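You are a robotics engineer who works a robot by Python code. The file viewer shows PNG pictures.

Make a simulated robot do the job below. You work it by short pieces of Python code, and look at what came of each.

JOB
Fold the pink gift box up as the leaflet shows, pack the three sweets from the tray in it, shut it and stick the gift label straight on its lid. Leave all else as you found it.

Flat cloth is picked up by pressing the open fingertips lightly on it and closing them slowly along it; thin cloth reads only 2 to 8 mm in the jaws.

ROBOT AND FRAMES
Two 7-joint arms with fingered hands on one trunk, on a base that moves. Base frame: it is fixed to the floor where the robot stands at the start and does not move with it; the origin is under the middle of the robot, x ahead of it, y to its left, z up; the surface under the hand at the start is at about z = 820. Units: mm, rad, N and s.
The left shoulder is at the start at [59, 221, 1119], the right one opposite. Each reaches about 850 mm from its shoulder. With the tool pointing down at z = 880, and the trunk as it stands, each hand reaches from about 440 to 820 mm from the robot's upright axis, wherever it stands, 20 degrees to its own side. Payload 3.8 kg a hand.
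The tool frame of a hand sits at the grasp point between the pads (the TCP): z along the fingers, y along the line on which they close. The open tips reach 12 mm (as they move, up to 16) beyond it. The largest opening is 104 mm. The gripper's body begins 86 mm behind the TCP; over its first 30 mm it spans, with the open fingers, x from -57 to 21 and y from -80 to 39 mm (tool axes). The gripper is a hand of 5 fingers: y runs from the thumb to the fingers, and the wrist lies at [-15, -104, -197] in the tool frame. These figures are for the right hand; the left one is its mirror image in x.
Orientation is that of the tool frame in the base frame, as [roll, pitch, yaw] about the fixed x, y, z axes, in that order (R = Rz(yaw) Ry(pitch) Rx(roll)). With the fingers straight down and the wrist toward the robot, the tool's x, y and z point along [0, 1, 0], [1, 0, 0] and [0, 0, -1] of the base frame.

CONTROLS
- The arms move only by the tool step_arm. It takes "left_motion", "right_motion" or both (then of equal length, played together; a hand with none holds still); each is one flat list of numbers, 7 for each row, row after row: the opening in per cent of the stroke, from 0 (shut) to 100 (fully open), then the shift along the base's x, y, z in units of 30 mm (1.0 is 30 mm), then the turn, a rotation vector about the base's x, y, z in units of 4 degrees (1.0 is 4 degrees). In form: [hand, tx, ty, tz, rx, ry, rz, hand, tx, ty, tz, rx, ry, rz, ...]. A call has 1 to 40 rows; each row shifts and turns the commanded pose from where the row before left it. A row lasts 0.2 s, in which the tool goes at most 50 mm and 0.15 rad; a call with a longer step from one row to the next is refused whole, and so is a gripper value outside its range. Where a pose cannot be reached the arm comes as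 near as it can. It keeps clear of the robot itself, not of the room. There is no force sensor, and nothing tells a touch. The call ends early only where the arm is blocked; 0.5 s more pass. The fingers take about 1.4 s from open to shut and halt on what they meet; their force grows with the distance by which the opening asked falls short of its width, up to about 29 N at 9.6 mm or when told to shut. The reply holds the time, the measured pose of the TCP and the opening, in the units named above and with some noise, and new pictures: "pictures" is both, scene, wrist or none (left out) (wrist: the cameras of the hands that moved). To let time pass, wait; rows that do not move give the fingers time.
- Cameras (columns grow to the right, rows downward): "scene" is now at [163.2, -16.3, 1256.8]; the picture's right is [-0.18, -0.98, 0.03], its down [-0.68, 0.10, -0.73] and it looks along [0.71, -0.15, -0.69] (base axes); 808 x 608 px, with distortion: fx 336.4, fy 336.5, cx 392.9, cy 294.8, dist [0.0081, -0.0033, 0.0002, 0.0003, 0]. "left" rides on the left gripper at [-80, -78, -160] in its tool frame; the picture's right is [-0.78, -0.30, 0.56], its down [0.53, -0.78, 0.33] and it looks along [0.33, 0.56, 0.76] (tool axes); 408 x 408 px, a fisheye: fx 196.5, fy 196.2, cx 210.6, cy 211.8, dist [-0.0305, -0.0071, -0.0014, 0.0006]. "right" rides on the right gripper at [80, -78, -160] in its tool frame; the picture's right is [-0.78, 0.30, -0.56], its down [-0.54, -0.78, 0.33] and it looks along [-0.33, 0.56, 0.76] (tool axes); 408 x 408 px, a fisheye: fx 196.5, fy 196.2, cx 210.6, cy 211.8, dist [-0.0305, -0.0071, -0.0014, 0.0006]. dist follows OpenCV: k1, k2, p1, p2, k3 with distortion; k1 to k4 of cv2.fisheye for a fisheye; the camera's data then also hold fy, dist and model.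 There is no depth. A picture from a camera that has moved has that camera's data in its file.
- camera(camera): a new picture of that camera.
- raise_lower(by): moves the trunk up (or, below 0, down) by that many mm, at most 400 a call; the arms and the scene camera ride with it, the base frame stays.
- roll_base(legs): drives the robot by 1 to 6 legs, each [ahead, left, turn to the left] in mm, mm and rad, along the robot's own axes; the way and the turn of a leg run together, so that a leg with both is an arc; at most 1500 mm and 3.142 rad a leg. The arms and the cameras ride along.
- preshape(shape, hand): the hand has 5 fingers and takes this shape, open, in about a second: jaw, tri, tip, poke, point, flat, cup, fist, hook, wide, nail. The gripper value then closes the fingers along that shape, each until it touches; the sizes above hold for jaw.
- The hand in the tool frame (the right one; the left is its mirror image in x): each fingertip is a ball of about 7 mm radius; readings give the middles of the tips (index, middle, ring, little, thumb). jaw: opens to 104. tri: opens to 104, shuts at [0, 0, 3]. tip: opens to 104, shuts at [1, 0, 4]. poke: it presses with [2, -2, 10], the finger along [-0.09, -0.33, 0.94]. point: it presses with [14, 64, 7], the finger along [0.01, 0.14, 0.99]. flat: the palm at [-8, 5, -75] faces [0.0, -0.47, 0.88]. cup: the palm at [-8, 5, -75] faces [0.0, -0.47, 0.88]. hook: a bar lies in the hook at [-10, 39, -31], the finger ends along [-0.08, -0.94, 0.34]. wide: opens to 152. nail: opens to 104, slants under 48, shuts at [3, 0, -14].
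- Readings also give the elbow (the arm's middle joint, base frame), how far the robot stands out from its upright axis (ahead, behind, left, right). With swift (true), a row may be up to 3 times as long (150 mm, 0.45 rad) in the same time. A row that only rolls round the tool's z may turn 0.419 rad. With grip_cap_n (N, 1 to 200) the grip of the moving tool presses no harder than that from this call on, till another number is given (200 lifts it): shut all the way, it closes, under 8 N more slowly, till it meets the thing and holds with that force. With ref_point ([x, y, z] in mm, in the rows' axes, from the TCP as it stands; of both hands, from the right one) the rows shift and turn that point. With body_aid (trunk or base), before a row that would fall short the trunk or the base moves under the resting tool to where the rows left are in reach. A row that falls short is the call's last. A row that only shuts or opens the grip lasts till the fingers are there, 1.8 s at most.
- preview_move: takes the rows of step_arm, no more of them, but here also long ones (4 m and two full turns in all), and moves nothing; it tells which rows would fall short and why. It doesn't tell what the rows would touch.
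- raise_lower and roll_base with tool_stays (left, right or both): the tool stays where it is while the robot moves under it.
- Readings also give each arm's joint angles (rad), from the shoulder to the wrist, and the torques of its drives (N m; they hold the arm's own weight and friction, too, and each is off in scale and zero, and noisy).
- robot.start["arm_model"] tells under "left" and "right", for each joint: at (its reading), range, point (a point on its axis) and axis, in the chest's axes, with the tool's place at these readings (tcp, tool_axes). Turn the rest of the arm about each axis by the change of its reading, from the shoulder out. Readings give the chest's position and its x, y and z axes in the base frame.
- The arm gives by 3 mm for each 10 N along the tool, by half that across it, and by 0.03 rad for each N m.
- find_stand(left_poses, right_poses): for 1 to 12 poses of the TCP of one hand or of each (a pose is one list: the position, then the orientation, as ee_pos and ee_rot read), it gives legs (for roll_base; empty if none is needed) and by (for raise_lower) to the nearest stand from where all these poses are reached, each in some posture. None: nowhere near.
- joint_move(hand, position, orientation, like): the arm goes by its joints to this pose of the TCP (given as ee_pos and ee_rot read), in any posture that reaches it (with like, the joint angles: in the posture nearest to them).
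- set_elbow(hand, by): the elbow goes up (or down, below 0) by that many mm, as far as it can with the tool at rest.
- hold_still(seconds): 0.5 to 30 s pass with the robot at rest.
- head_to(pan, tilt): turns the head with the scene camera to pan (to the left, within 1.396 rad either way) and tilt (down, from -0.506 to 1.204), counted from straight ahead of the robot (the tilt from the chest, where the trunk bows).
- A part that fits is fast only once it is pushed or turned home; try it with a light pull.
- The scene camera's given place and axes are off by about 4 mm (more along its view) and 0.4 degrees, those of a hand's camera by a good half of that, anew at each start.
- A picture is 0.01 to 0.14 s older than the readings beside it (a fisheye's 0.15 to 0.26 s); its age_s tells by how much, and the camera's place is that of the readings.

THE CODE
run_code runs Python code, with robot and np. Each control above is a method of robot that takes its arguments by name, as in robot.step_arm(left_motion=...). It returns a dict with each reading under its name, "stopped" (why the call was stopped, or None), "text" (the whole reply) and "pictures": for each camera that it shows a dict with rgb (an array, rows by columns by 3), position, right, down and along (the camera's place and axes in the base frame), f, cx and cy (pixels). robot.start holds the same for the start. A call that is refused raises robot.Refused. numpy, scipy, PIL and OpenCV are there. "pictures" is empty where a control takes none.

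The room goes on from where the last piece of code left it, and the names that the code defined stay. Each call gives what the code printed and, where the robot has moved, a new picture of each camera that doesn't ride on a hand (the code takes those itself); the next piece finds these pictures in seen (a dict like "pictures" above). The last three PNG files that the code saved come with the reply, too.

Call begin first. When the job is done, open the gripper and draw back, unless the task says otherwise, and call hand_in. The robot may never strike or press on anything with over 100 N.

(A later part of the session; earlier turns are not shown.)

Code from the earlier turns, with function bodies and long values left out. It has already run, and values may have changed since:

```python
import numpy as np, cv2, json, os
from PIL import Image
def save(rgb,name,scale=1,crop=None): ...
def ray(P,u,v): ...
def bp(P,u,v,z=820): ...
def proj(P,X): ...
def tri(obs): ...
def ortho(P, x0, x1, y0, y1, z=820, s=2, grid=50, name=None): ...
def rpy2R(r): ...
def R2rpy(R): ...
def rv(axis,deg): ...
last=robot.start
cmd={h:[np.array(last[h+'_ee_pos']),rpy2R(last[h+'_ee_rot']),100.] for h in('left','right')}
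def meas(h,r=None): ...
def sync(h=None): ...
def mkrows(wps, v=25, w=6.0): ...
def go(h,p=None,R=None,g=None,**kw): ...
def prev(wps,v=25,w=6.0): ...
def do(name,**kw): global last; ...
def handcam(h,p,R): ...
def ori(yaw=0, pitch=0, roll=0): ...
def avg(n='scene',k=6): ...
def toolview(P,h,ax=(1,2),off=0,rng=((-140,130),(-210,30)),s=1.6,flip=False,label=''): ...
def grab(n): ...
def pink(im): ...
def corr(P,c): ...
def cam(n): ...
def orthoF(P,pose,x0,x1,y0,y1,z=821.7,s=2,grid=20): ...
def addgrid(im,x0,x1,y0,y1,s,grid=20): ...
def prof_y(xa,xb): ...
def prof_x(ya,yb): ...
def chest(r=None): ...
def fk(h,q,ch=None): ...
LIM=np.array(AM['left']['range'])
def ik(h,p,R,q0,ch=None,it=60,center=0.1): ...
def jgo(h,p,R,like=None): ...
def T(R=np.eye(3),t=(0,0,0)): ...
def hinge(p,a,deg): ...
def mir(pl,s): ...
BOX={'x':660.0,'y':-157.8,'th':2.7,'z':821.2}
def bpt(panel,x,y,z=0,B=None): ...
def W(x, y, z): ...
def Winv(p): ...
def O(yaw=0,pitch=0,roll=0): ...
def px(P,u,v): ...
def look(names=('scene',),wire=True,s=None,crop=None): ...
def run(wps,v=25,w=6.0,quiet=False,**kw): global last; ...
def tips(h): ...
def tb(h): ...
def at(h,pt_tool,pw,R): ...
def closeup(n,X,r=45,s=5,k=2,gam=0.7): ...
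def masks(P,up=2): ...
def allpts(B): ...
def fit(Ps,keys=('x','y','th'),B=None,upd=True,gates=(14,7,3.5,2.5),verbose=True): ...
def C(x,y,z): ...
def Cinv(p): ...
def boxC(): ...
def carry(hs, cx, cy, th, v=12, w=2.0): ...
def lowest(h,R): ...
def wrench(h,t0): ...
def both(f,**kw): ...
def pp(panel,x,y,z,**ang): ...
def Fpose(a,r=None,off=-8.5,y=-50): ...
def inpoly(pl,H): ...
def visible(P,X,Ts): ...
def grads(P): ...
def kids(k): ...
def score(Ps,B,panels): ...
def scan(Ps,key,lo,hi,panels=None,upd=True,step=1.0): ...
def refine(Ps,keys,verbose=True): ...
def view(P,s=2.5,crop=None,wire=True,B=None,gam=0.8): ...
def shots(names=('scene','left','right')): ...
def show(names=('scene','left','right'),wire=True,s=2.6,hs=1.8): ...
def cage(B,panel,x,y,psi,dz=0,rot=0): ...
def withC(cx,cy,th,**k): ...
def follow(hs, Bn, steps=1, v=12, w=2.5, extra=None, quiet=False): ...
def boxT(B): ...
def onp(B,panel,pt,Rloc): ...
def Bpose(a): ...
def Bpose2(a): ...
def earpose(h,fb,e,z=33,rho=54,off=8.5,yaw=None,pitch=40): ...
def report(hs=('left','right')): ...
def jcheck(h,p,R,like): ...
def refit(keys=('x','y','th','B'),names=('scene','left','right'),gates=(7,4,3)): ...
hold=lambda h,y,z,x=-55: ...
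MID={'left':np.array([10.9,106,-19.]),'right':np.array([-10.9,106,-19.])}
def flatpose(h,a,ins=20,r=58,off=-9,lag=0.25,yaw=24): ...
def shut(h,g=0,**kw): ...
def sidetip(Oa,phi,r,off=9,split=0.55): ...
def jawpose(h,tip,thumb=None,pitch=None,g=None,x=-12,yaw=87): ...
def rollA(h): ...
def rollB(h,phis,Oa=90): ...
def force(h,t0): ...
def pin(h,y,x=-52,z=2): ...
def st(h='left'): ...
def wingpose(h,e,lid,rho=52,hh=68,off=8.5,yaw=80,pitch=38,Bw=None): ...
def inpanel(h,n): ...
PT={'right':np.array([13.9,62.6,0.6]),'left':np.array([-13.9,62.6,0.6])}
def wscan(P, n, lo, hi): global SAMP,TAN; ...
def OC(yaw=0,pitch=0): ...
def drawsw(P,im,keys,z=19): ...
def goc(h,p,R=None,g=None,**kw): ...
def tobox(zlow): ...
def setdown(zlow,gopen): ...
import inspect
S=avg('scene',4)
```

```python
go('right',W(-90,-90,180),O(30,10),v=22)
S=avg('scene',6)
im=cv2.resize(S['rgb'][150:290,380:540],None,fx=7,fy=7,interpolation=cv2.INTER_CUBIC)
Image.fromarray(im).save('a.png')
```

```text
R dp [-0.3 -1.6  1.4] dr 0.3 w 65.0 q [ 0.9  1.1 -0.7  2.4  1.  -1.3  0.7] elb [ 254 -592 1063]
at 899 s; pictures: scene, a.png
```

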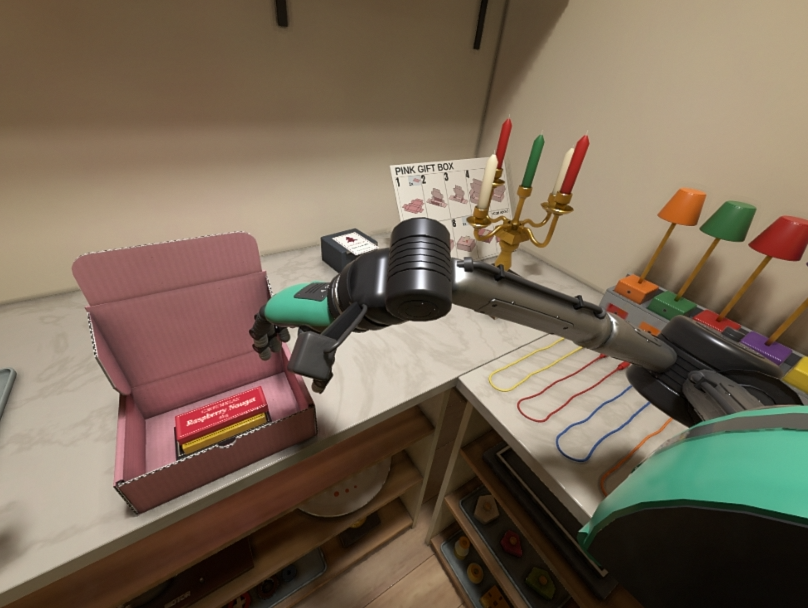

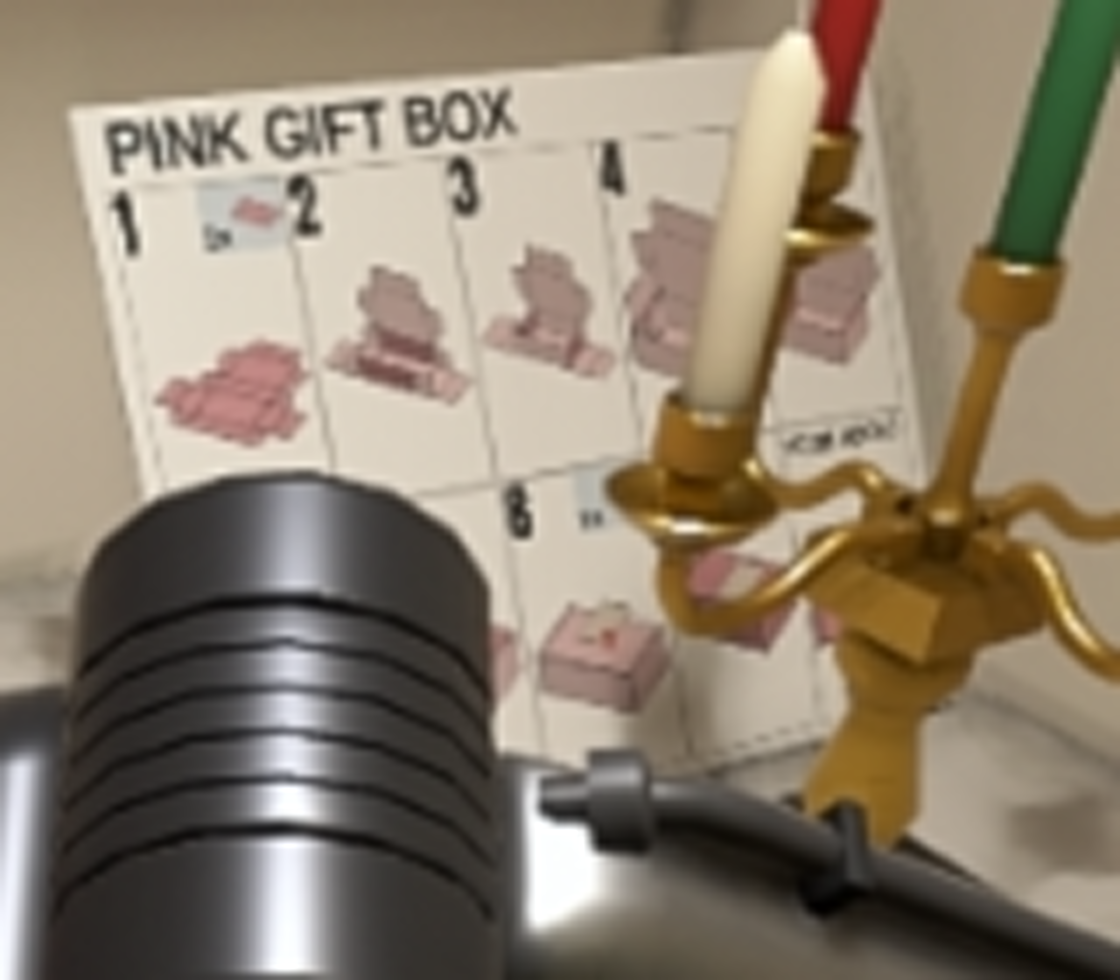

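```python
do('head_to',pan=-0.05,tilt=0.6)
run({'right':[(W(-110,-50,160),O(10,30),None)],'left':[(W(-20,260,260),O(-70,25),None)]},v=22)
do('preshape',shape='flat',hand='right'); cmd['right'][2]=100
do('preshape',shape='point',hand='left'); cmd['left'][2]=100
print(last['right_fingertips'],last['left_fingertips'])
print(tb('right'),tb('left'))
Ps=refit(keys=('x','y','th','lid'))
show()
print(last['chest position'],last['trunk travel left (down, up)'])
```

```text
NOTE ['right hand out of reach, approached as far as the arm can: row 2 (row 2: joint 4 at its end (1 is at the shoulder); short by 10.0 mm and 0.087 rad)']
STOPPED None
R dp [ 16.6 -32.8  16.3] dr 22.3 w 65.0 q [ 0.8  1.1 -0.7  2.5  0.8 -1.3  0.8] elb [ 250 -589 1054]
L dp [-42.  -26.9 -36.8] dr 17.6 w 58.0 q [ 1.3  1.5 -1.1  2.1  2.  -0.9 -0.5] elb [ 139  383 1151]
Traceback (most recent call last):
  File "code105", line 3, in <module>
    run({'right':[(W(-110,-50,160),O(10,30),None)],'left':[(W(-20,260,260),O(-70,25),None)]},v=22)
    ~~~^^^^^^^^^^^^^^^^^^^^^^^^^^^^^^^^^^^^^^^^^^^^^^^^^^^^^^^^^^^^^^^^^^^^^^^^^^^^^^^^^^^^^^^^^^^
  File "code14", line 100, in run
    raise RuntimeError('move ended early')
RuntimeError: move ended early
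at 902 s; pictures: scene
```

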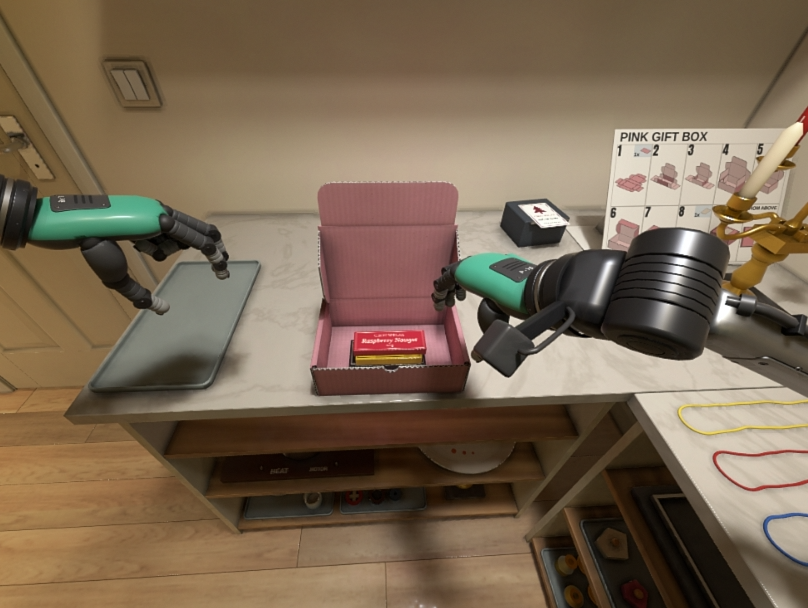

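```python
r=do('roll_base',legs=[[-70,0,0]]); sync()
print(last['robot x, y, heading'],last['chest position'],last['trunk travel left (down, up)'])
print(Winv(meas('left')[0]).round(), Winv(meas('right')[0]).round())
do('preshape',shape='flat',hand='right'); cmd['right'][2]=100
do('preshape',shape='point',hand='left'); cmd['left'][2]=100
print(last['right_fingertips'],last['left_fingertips'])
print(tb('right'),tb('left'))
Ps=refit(keys=('x','y','th','lid'))
show()
print(LIM)
for h in ('left','right'): print(h,np.round(last[h+'_joint angles'],2))
```

```text
[-11.9, -134.5, 0.046] [-0.1, -133.9, 1162.4] [-236.0, 221.0]
[-132.  233.  222.] [-162.  -84.  175.]
[[11.9, 96.1, -23.7], [-10.8, 106.6, -18.5], [-32.4, 96.4, -24.1], [-55.7, 76.4, -35.8], [40.1, 55.9, -47.2]] [[-13.5, 63.1, -2.1], [10.2, -6.9, -54.7], [24.4, -10.8, -56.9], [35.1, -11.2, -60.7], [-18.9, 33.2, -29.1]]
[[ -89.9  -35.4  223.1]
 [ -69.7  -50.8  220.9]
 [ -70.4  -75.2  224.1]
 [ -80.3 -105.8  230.8]
 [-142.6  -29.4  235.6]] [[-108.7  176.4  242. ]
 [-136.   257.2  272.9]
 [-126.9  268.9  273.7]
 [-118.9  276.3  277.1]
 [-133.7  203.   259.8]]
fit {'x': '581.4±0.5', 'y': '-130.7±0.2', 'th': '2.0±0.2', 'lid': '-0.7±0.2'} n [164, 88, 156] rms 0.63
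C (array([90.7, 30.8]), -0.7)
[[-1.15192  2.96706]
 [-0.40143  2.56563]
 [-2.56563  2.56563]
 [ 0.03491  2.51327]
 [-2.86234  2.86234]
 [-2.00713  2.00713]
 [-3.00197  3.00197]]
left [ 1.35  1.47 -1.06  2.09  2.   -0.87 -0.47]
right [ 0.85  1.06 -0.7   2.51  0.77 -1.28  0.78]
at 906 s; pictures: scene, a.png, b.png
```

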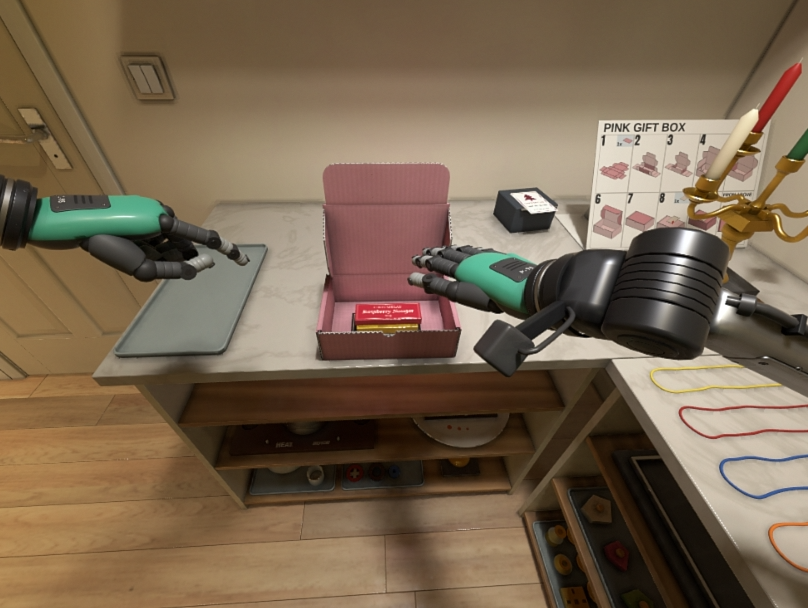

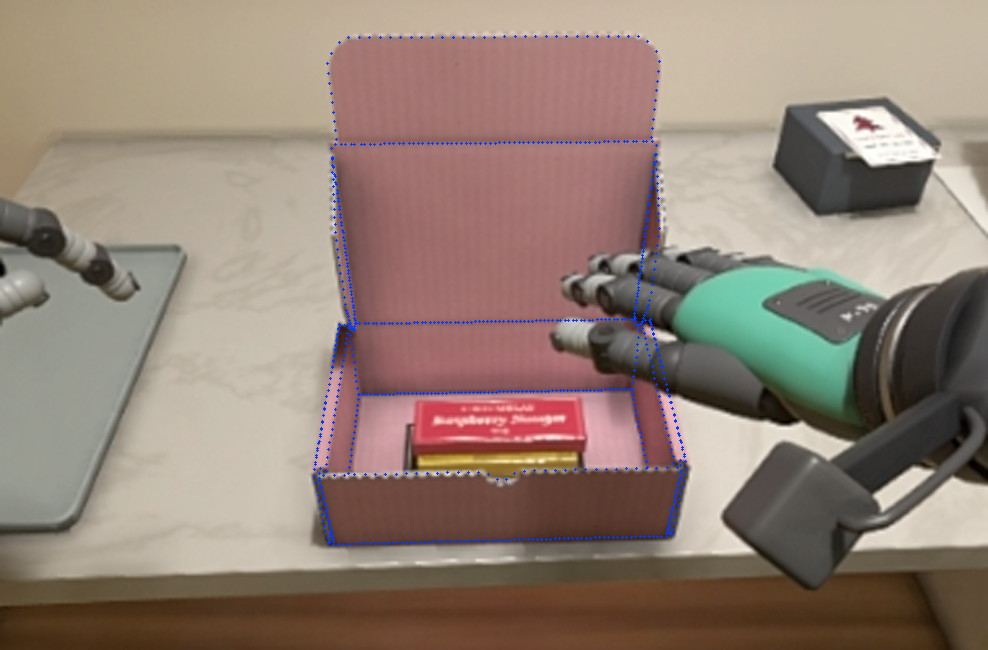

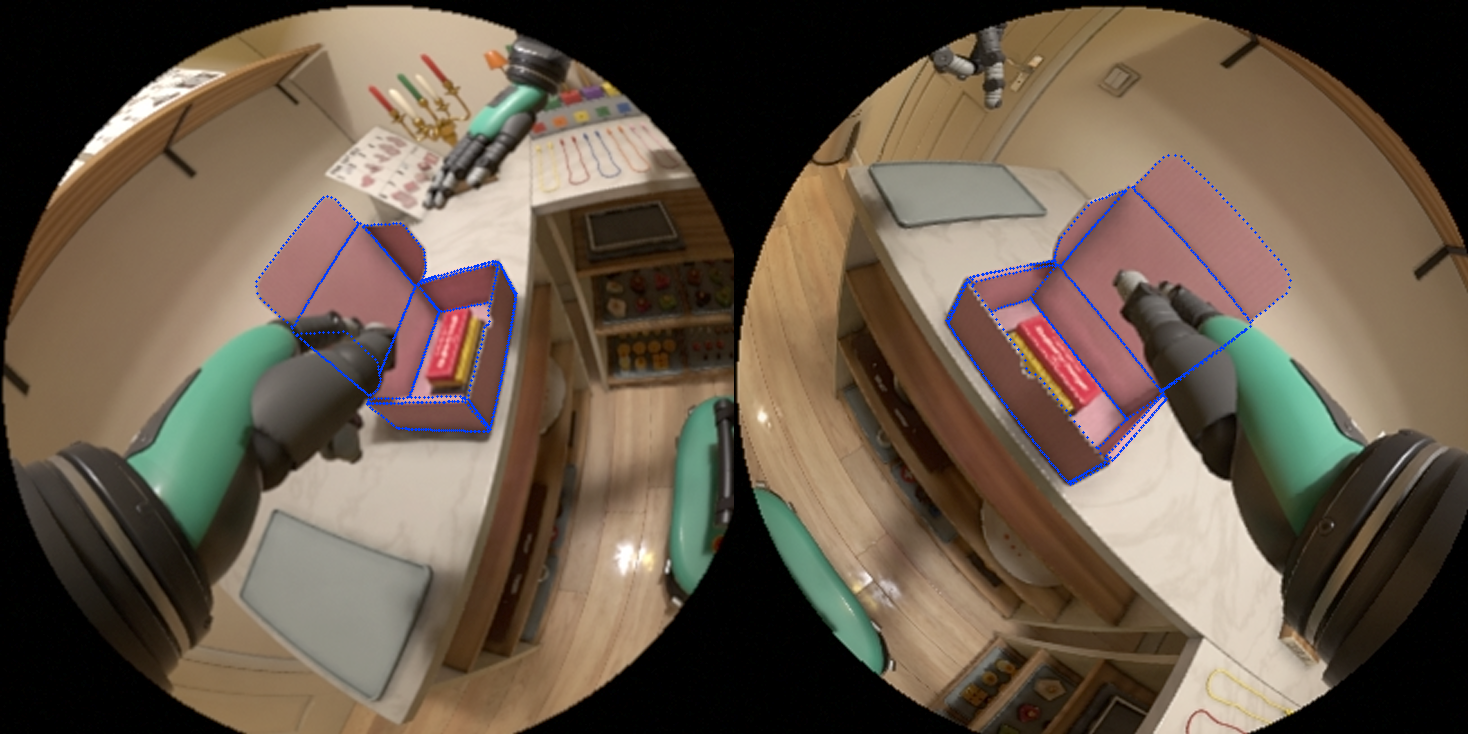

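```python
S=avg('scene',6)
im=cv2.resize(S['rgb'][115:255,585:775],None,fx=6,fy=6,interpolation=cv2.INTER_CUBIC)
Image.fromarray(im).save('a.png')
PT['left']=np.array([-13.5,63.1,-2.1]); MID['right']=np.array([-10.8,106.6,-18.5])
def supp(hh,y=-10,off=9.5,yaw=5,pitch=38,lid=None):
    p=pp('lid',146+hh,y,off,lid=BOX['lid'] if lid is None else lid); R=O(yaw,pitch)
    return (at('right',MID['right'],p,R),R,None)
def tpush(T_,d=56,y=15,off=8.5,yaw=-62,pitch=15,lid=None):
    p=pp('tuck',290+d,y,-off,tuck=T_,lid=BOX['lid'] if lid is None else lid); R=O(yaw,pitch)
    return (at('left',PT['left'],p,R),R,None)
print(Winv(pp('lid',290,0,0)),Winv(pp('tuck',357,0,0)),Winv(pp('tuck',357,0,0,tuck=105)))
for yaw,pit in ((-62,15),(-62,30),(-45,10),(-75,25)):
    for T_ in (0,50,105):
        p,R,_=tpush(T_,yaw=yaw,pitch=pit)
        q,e,pts=ik('left',p,R,last['left_joint angles']); print(yaw,pit,T_,q.round(2),round(e,1),Winv(pts[-1]).round())
for hh in (130,108):
    p,R,_=supp(hh); q,e,pts=ik('right',p,R,last['right_joint angles']); print(hh,q.round(2),round(e,1),Winv(pts[-1]).round(),Winv(pts[3]).round())
```

```text
[7.36057419e+01 3.28809189e-15 2.17396591e+02] [7.38085090e+01 6.07012659e-15 2.84396285e+02] [8.83652798e+00 6.45241756e-15 2.00251653e+02]
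-62 15 0 [ 1.55  0.45 -1.01  1.09  1.68 -1.15 -0.57] 0.0 [ 28. 178. 385.]
-62 15 50 [ 1.48  0.61 -1.04  1.4   1.66 -1.09 -0.43] 0.0 [-18. 178. 371.]
-62 15 105 [ 1.38  0.69 -1.07  1.52  1.63 -0.99 -0.41] 0.0 [-37. 178. 323.]
-62 30 0 [ 1.34  0.53 -0.88  1.23  1.77 -0.93 -0.71] 0.0 [ 17. 198. 337.]
-62 30 50 [ 1.27  0.69 -0.93  1.5   1.77 -0.84 -0.59] 0.0 [-29. 198. 324.]
-62 30 105 [ 1.17  0.75 -0.97  1.59  1.77 -0.74 -0.62] 0.0 [-48. 198. 275.]
-45 10 0 [ 1.61  0.54 -1.14  1.35  1.43 -1.11 -0.03] 0.0 [-10. 147. 399.]
-45 10 50 [ 1.57  0.66 -1.16  1.6   1.39 -1.09  0.11] 0.0 [-56. 147. 386.]
-45 10 105 [ 1.47  0.73 -1.19  1.72  1.31 -1.01  0.17] 0.0 [-75. 147. 337.]
-75 25 0 [ 1.5   0.32 -0.83  0.77  1.85 -1.27 -1.04] 0.0 [ 62. 202. 354.]
-75 25 50 [ 1.36  0.5  -0.86  1.17  1.87 -1.18 -0.88] 0.0 [ 16. 202. 340.]
-75 25 105 [ 1.25  0.57 -0.88  1.29  1.87 -1.09 -0.9 ] 0.0 [ -3. 202. 292.]
130 [ 0.77  0.49 -0.98  1.98 -0.29 -1.18  1.1 ] 0.0 [-158.  -34.  200.] [-365. -318.  133.]
108 [ 0.73  0.48 -0.98  1.95 -0.35 -1.14  1.13] 0.0 [-158.  -34.  178.] [-374. -316.  125.]
at 906 s; pictures: a.png
```

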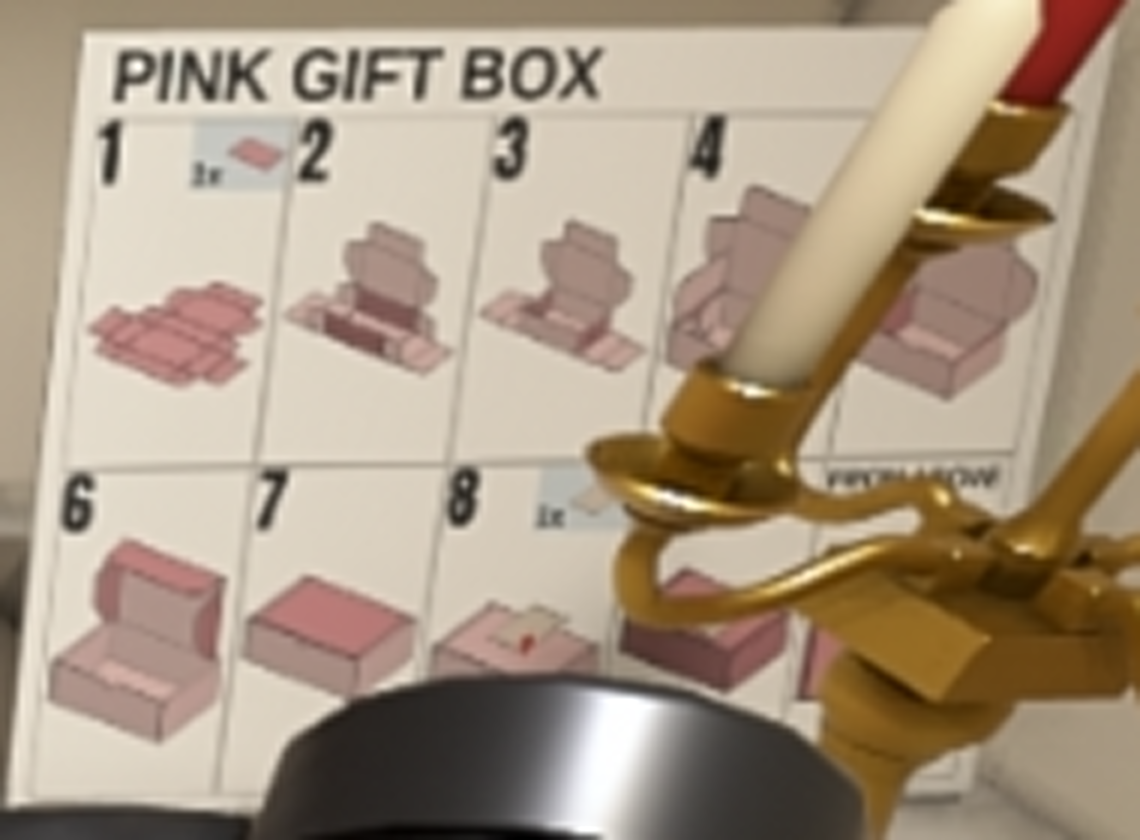

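```python
shut('left',0)
print(last['left_fingertips'])
PT['left']=np.array(last['left_fingertips'][0])
a=tpush(0,d=120,y=120,off=0); b=tpush(0,d=110,y=15,off=16)
s0=supp(131,off=70); s1=supp(131,off=30)
wp={'left':[a,b],'right':[s0,s1]}
r=prev(wp,v=20)
if 'every row is in reach' in r['text']:
    run(wp,v=20,w=4)
    print(tb('left'),tb('right'))
    Ps=refit(keys=('x','y','th','lid')); show()
```

```text
[[-14.3, 63.3, -0.7], [10.2, -6.9, -57.9], [25.2, -10.1, -63.3], [36.9, -10.4, -66.8], [-17.9, 30.9, -27.3]]
every row is in reach
left fingertips at the last pose, as now bent (base frame): [[670.0, -111.0, 1148.0], [649.0, -28.0, 1186.0], [660.0, -17.0, 1190.0], [670.0, -10.0, 1194.0], [648.0, -80.0, 1166.0]]
right fingertips at the last pose, as now bent (base frame): [[610.0, -118.0, 1024.0], [624.0, -140.0, 1026.0], [617.0, -163.0, 1024.0], [596.0, -187.0, 1021.0], [562.0, -96.0, 1018.0]]
L dp [-0.7  1.5  1.7] dr 0.1 w 0.0 q [ 1.7  0.4 -1.1  1.   1.8 -1.2 -0.6] elb [ 303  196 1177]
R dp [-0.7  0.3  0.8] dr 0.1 w 0.0 q [ 0.8  0.5 -1.   2.1 -0.3 -1.2  1.1] elb [ 227 -472  960]
[[ 89.2  16.5 329. ]
 [ 72.1 100.9 366.2]
 [ 83.2 111.9 370.6]
 [ 93.  118.4 373.9]
 [ 68.1  48.5 346.3]] [[ 29.4  12.  203. ]
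 [ 42.8  -9.6 205.4]
 [ 33.2 -32.1 203.6]
 [ 12.3 -57.3 200.5]
 [-19.1  36.1 196.6]]
fit {'x': '580.5±0.3', 'y': '-130.5±0.1', 'th': '1.6±0.1', 'lid': '-1.1±0.1'} n [183, 104, 161] rms 0.74
C (array([89.9, 31. ]), -1.1)
at 945 s; pictures: scene, a.png, b.png
```

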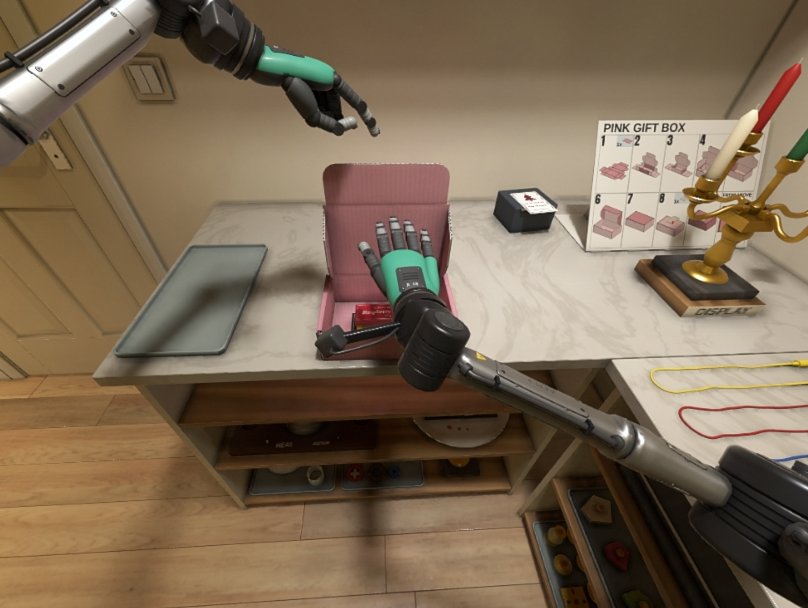

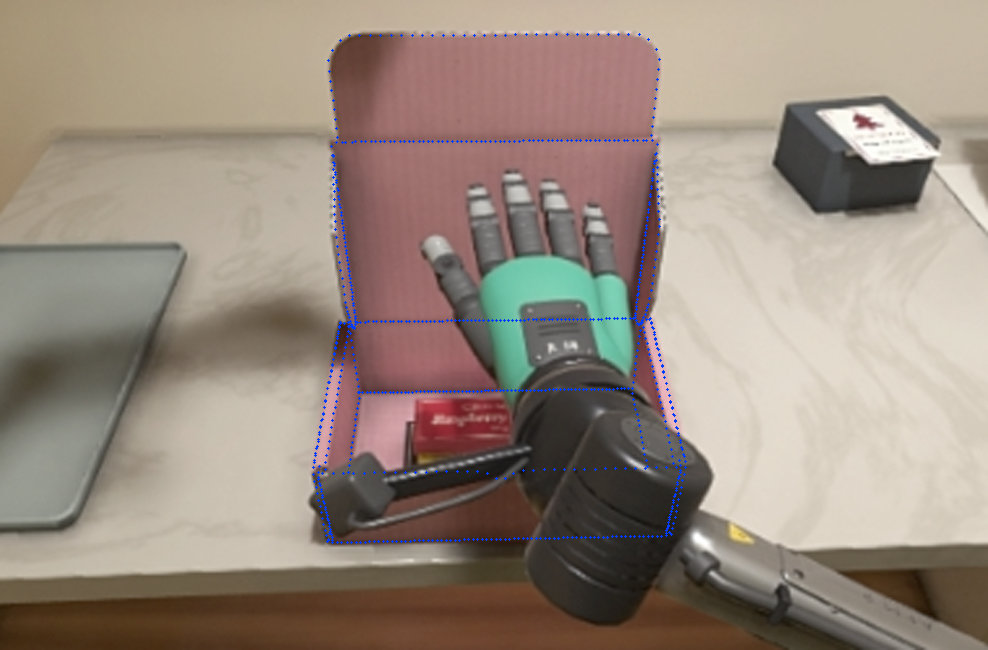

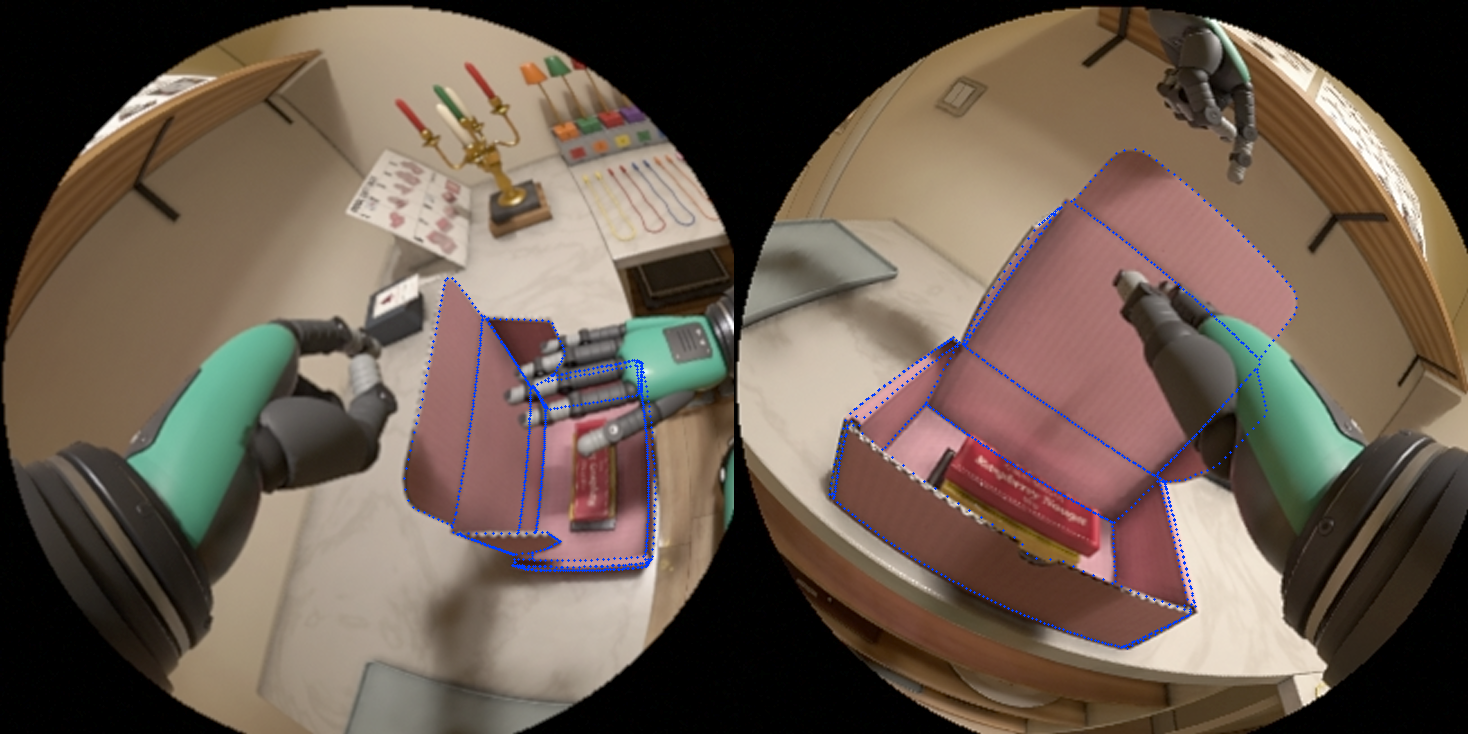

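```python
kw=dict(yaw=-58,pitch=3,y=0)
wp={'left':[tpush(0,d=100,off=15,**kw),tpush(0,d=57,off=15,**kw)],'right':[supp(130,y=0,off=20,lid=3),supp(130,y=0,off=10.5,lid=3)]}
r=prev(wp,v=10)
if 'every row is in reach' in r['text']:
    run(wp,v=8,w=3)
    print(tb('left')[[0,4]],tb('right')[[1]])
    run({'left':[tpush(0,d=57,lid=3,**kw)]+[tpush(t,d=57,lid=3,**kw) for t in (10,20,30,38)]},v=4)
    print(tb('left')[[0,4]],tb('right')[[1]])
    BOX['tuck']=35;BOX['lid']=3
    Ps=shots(); scan(Ps,'lid',-10,20,panels=['lid']); scan(Ps,'tuck',0,60); fit(Ps,keys=('x','y','th','lid','tuck')); show()
```

```text
every row is in reach
left fingertips at the last pose, as now bent (base frame): [[669.0, -127.0, 1095.0], [649.0, -53.0, 1149.0], [660.0, -42.0, 1154.0], [670.0, -35.0, 1158.0], [648.0, -100.0, 1120.0]]
right fingertips at the last pose, as now bent (base frame): [[621.0, -108.0, 1021.0], [634.0, -129.0, 1024.0], [627.0, -152.0, 1022.0], [605.0, -177.0, 1019.0], [573.0, -85.0, 1015.0]]
L dp [-0.7  1.3  1.5] dr 0.2 w 0.0 q [ 1.8  0.3 -1.2  0.9  1.7 -1.3 -0.5] elb [ 309  168 1184]
R dp [ 0.3 -0.9  2.2] dr 0.1 w 0.0 q [ 0.8  0.5 -1.   2.  -0.3 -1.2  1.1] elb [ 233 -458  957]
[[ 89.4   1.3 275.9]
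 [ 68.5  28.1 300.7]] [[ 55.1  -0.9 204.7]]
L dp [-0.5  0.8  3.6] dr 0.7 w 0.0 q [ 1.7  0.5 -1.2  1.3  1.7 -1.2 -0.2] elb [ 286  228 1171]
[[ 33.2   1.1 269.3]
 [ 11.8  27.6 294. ]] [[ 52.2  -1.  202.1]]
lid [(6.0, 23.5), (3.0, 22.0), (15.0, 3.4)]
tuck [(27.0, 58.9), (11.0, 25.6), (5.0, 24.6)]
fit {'x': '595.3±0.2', 'y': '-127.6±0.2', 'th': '4.0±0.1', 'lid': '12.2±0.4', 'tuck': '18.9±1.0'} n [93, 91, 136] rms 0.95
at 953 s; pictures: scene, a.png, b.png
```

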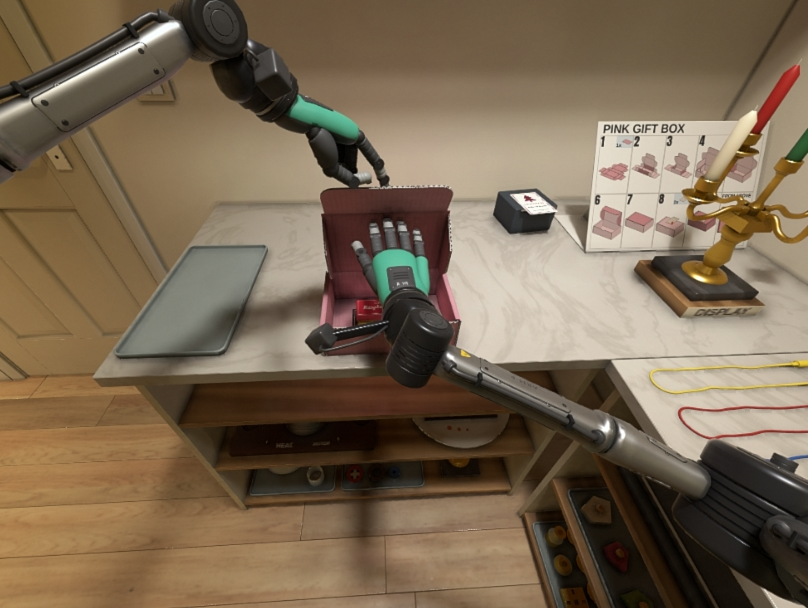

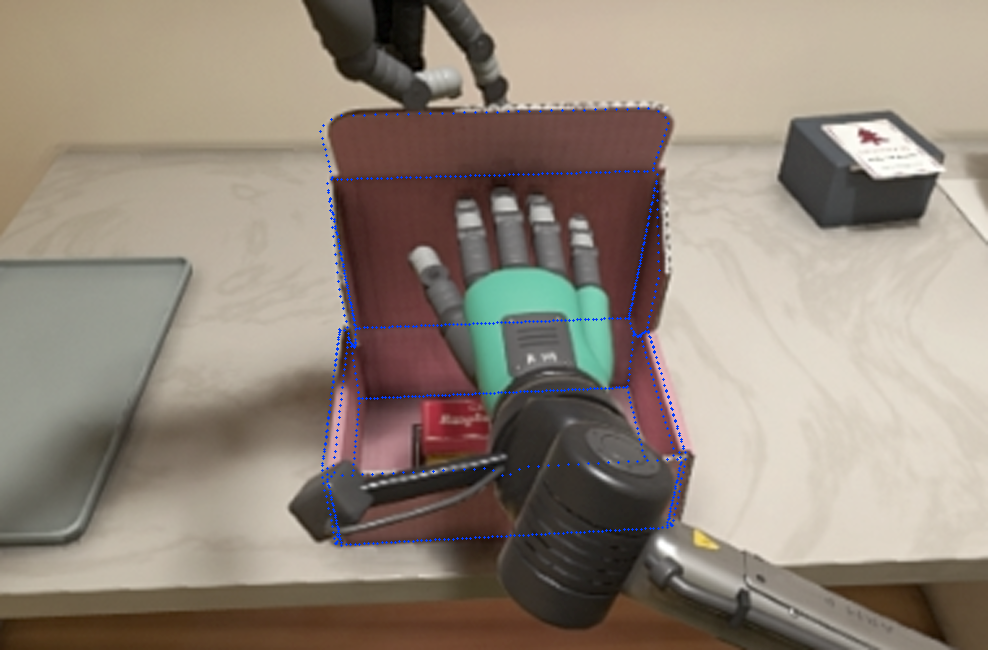

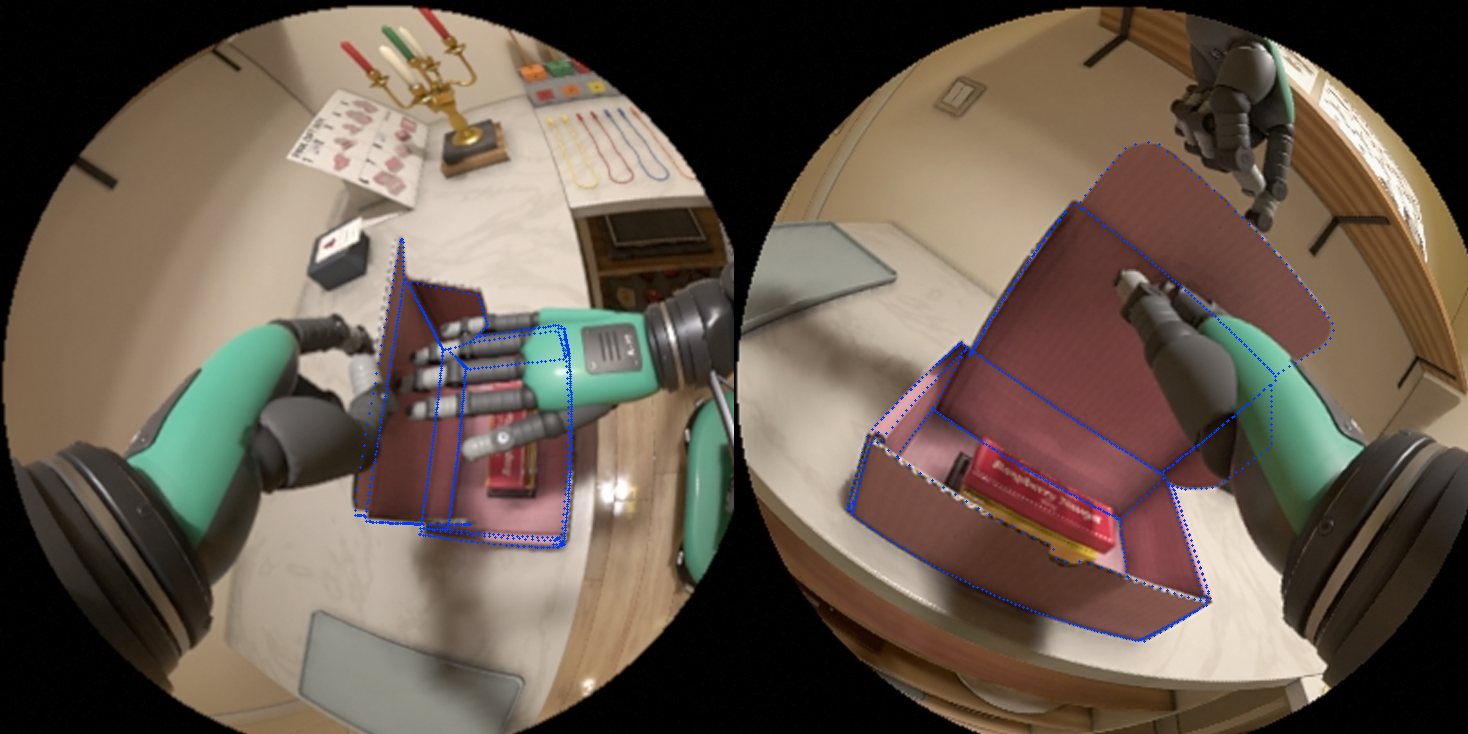

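```python
Ps=shots()
fit(Ps,keys=('x','y','th','lid','tuck','slope'),gates=(7,4,3,2))
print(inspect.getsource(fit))
def inpanel(panel,X,B=None):
    Tp=boxT(B or BOX)[panel]; return (np.linalg.inv(Tp)@np.r_[X,1])[:3]
print('push tip in tuck',inpanel('tuck',tips('left')[0]).round(1),'supp in lid',inpanel('lid',tips('right')[1]).round(1))
show()
```

```text
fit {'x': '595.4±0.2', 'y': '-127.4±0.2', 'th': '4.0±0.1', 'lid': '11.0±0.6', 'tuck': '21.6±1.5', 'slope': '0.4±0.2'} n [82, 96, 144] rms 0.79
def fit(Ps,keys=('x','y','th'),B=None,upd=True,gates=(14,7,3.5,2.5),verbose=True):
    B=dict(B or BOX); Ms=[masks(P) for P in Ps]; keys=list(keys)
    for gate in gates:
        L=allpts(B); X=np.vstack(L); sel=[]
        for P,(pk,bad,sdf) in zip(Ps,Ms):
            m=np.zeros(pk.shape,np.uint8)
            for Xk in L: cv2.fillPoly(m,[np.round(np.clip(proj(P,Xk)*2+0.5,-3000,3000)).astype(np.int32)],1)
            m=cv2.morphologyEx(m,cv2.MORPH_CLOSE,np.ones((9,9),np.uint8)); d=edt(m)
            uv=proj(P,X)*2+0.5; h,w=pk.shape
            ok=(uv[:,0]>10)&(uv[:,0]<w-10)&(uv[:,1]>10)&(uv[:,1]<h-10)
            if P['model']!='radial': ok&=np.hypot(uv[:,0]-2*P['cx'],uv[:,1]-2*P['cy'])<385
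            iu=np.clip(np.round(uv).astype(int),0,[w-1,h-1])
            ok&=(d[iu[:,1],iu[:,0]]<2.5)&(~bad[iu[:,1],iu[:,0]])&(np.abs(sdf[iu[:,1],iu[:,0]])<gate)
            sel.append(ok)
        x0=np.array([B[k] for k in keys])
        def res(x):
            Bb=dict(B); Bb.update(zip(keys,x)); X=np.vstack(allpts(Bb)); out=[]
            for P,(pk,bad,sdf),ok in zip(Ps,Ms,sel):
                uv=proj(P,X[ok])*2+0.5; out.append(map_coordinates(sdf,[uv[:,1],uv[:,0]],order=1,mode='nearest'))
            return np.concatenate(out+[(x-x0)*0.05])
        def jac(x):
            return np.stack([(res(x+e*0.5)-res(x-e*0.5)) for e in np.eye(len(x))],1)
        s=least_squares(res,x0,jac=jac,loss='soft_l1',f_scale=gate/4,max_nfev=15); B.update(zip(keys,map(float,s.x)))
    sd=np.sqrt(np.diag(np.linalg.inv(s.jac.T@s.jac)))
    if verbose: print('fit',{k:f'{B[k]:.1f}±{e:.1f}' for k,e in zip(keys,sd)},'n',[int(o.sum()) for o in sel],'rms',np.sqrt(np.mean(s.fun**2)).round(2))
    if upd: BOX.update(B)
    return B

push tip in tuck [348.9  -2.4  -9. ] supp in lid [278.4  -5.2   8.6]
at 953 s; pictures: a.png, b.png
```

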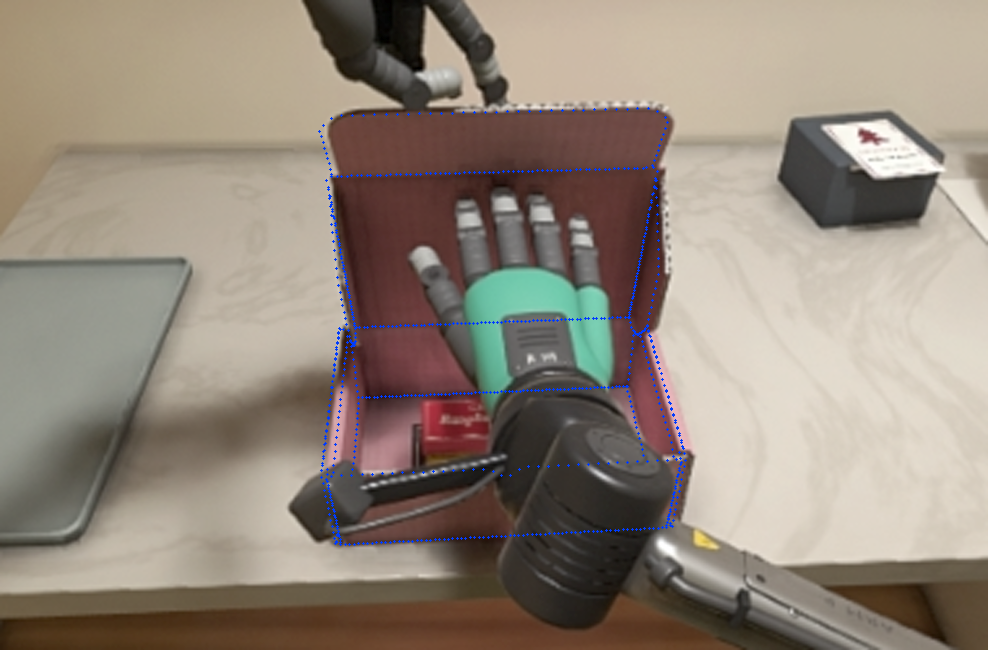

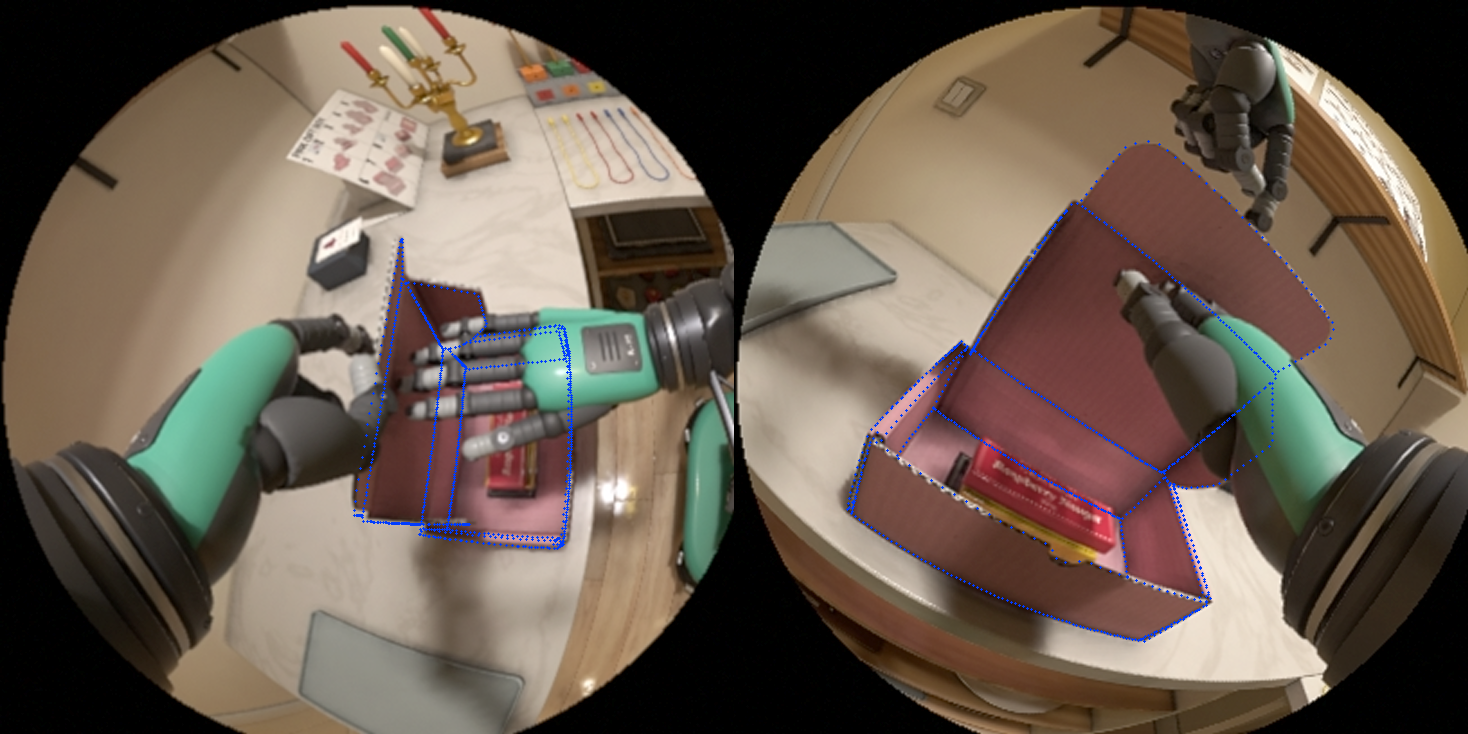

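```python
BOX['slope']=0.0
def arc(th_tot,d=57,off=8.5,y=-4):
    return tpush(th_tot-BOX['lid'],d=d,off=off,yaw=-60,pitch=3,y=y)
def track(names=('scene','left','right'),keys=('x','y','th','lid','tuck'),gates=(9,6,4,3)):
    Ps=shots(names); fit(Ps,keys=keys,gates=gates); return Ps
for tot in (45,57):
    t0=BOX['lid']+BOX['tuck']
    run({'left':[arc(t) for t in np.linspace(t0,tot,3)[1:]]},v=3,quiet=True)
    BOX['tuck']=tot-BOX['lid']-2
    track()
    print('push tip in tuck',inpanel('tuck',tips('left')[0]).round(1),'supp in lid',inpanel('lid',tips('right')[1]).round(1),(meas('left')[0]-cmd['left'][0]).round(1))
show()
```

```text
fit {'x': '602.4±0.2', 'y': '-130.1±0.2', 'th': '4.4±0.2', 'lid': '14.3±0.4', 'tuck': '26.2±0.8'} n [106, 60, 112] rms 0.93
push tip in tuck [349.8   1.   -8.2] supp in lid [277.4  -2.7   9.4] [0.2 0.8 3.1]
fit {'x': '608.2±0.3', 'y': '-132.8±0.3', 'th': '4.5±0.2', 'lid': '15.6±0.2', 'tuck': '37.4±0.5'} n [97, 93, 122] rms 1.11
push tip in tuck [349.9   2.3  -9.7] supp in lid [287.8   0.7  10.6] [2.5 1.1 4.7]
at 956 s; pictures: scene, a.png, b.png
```

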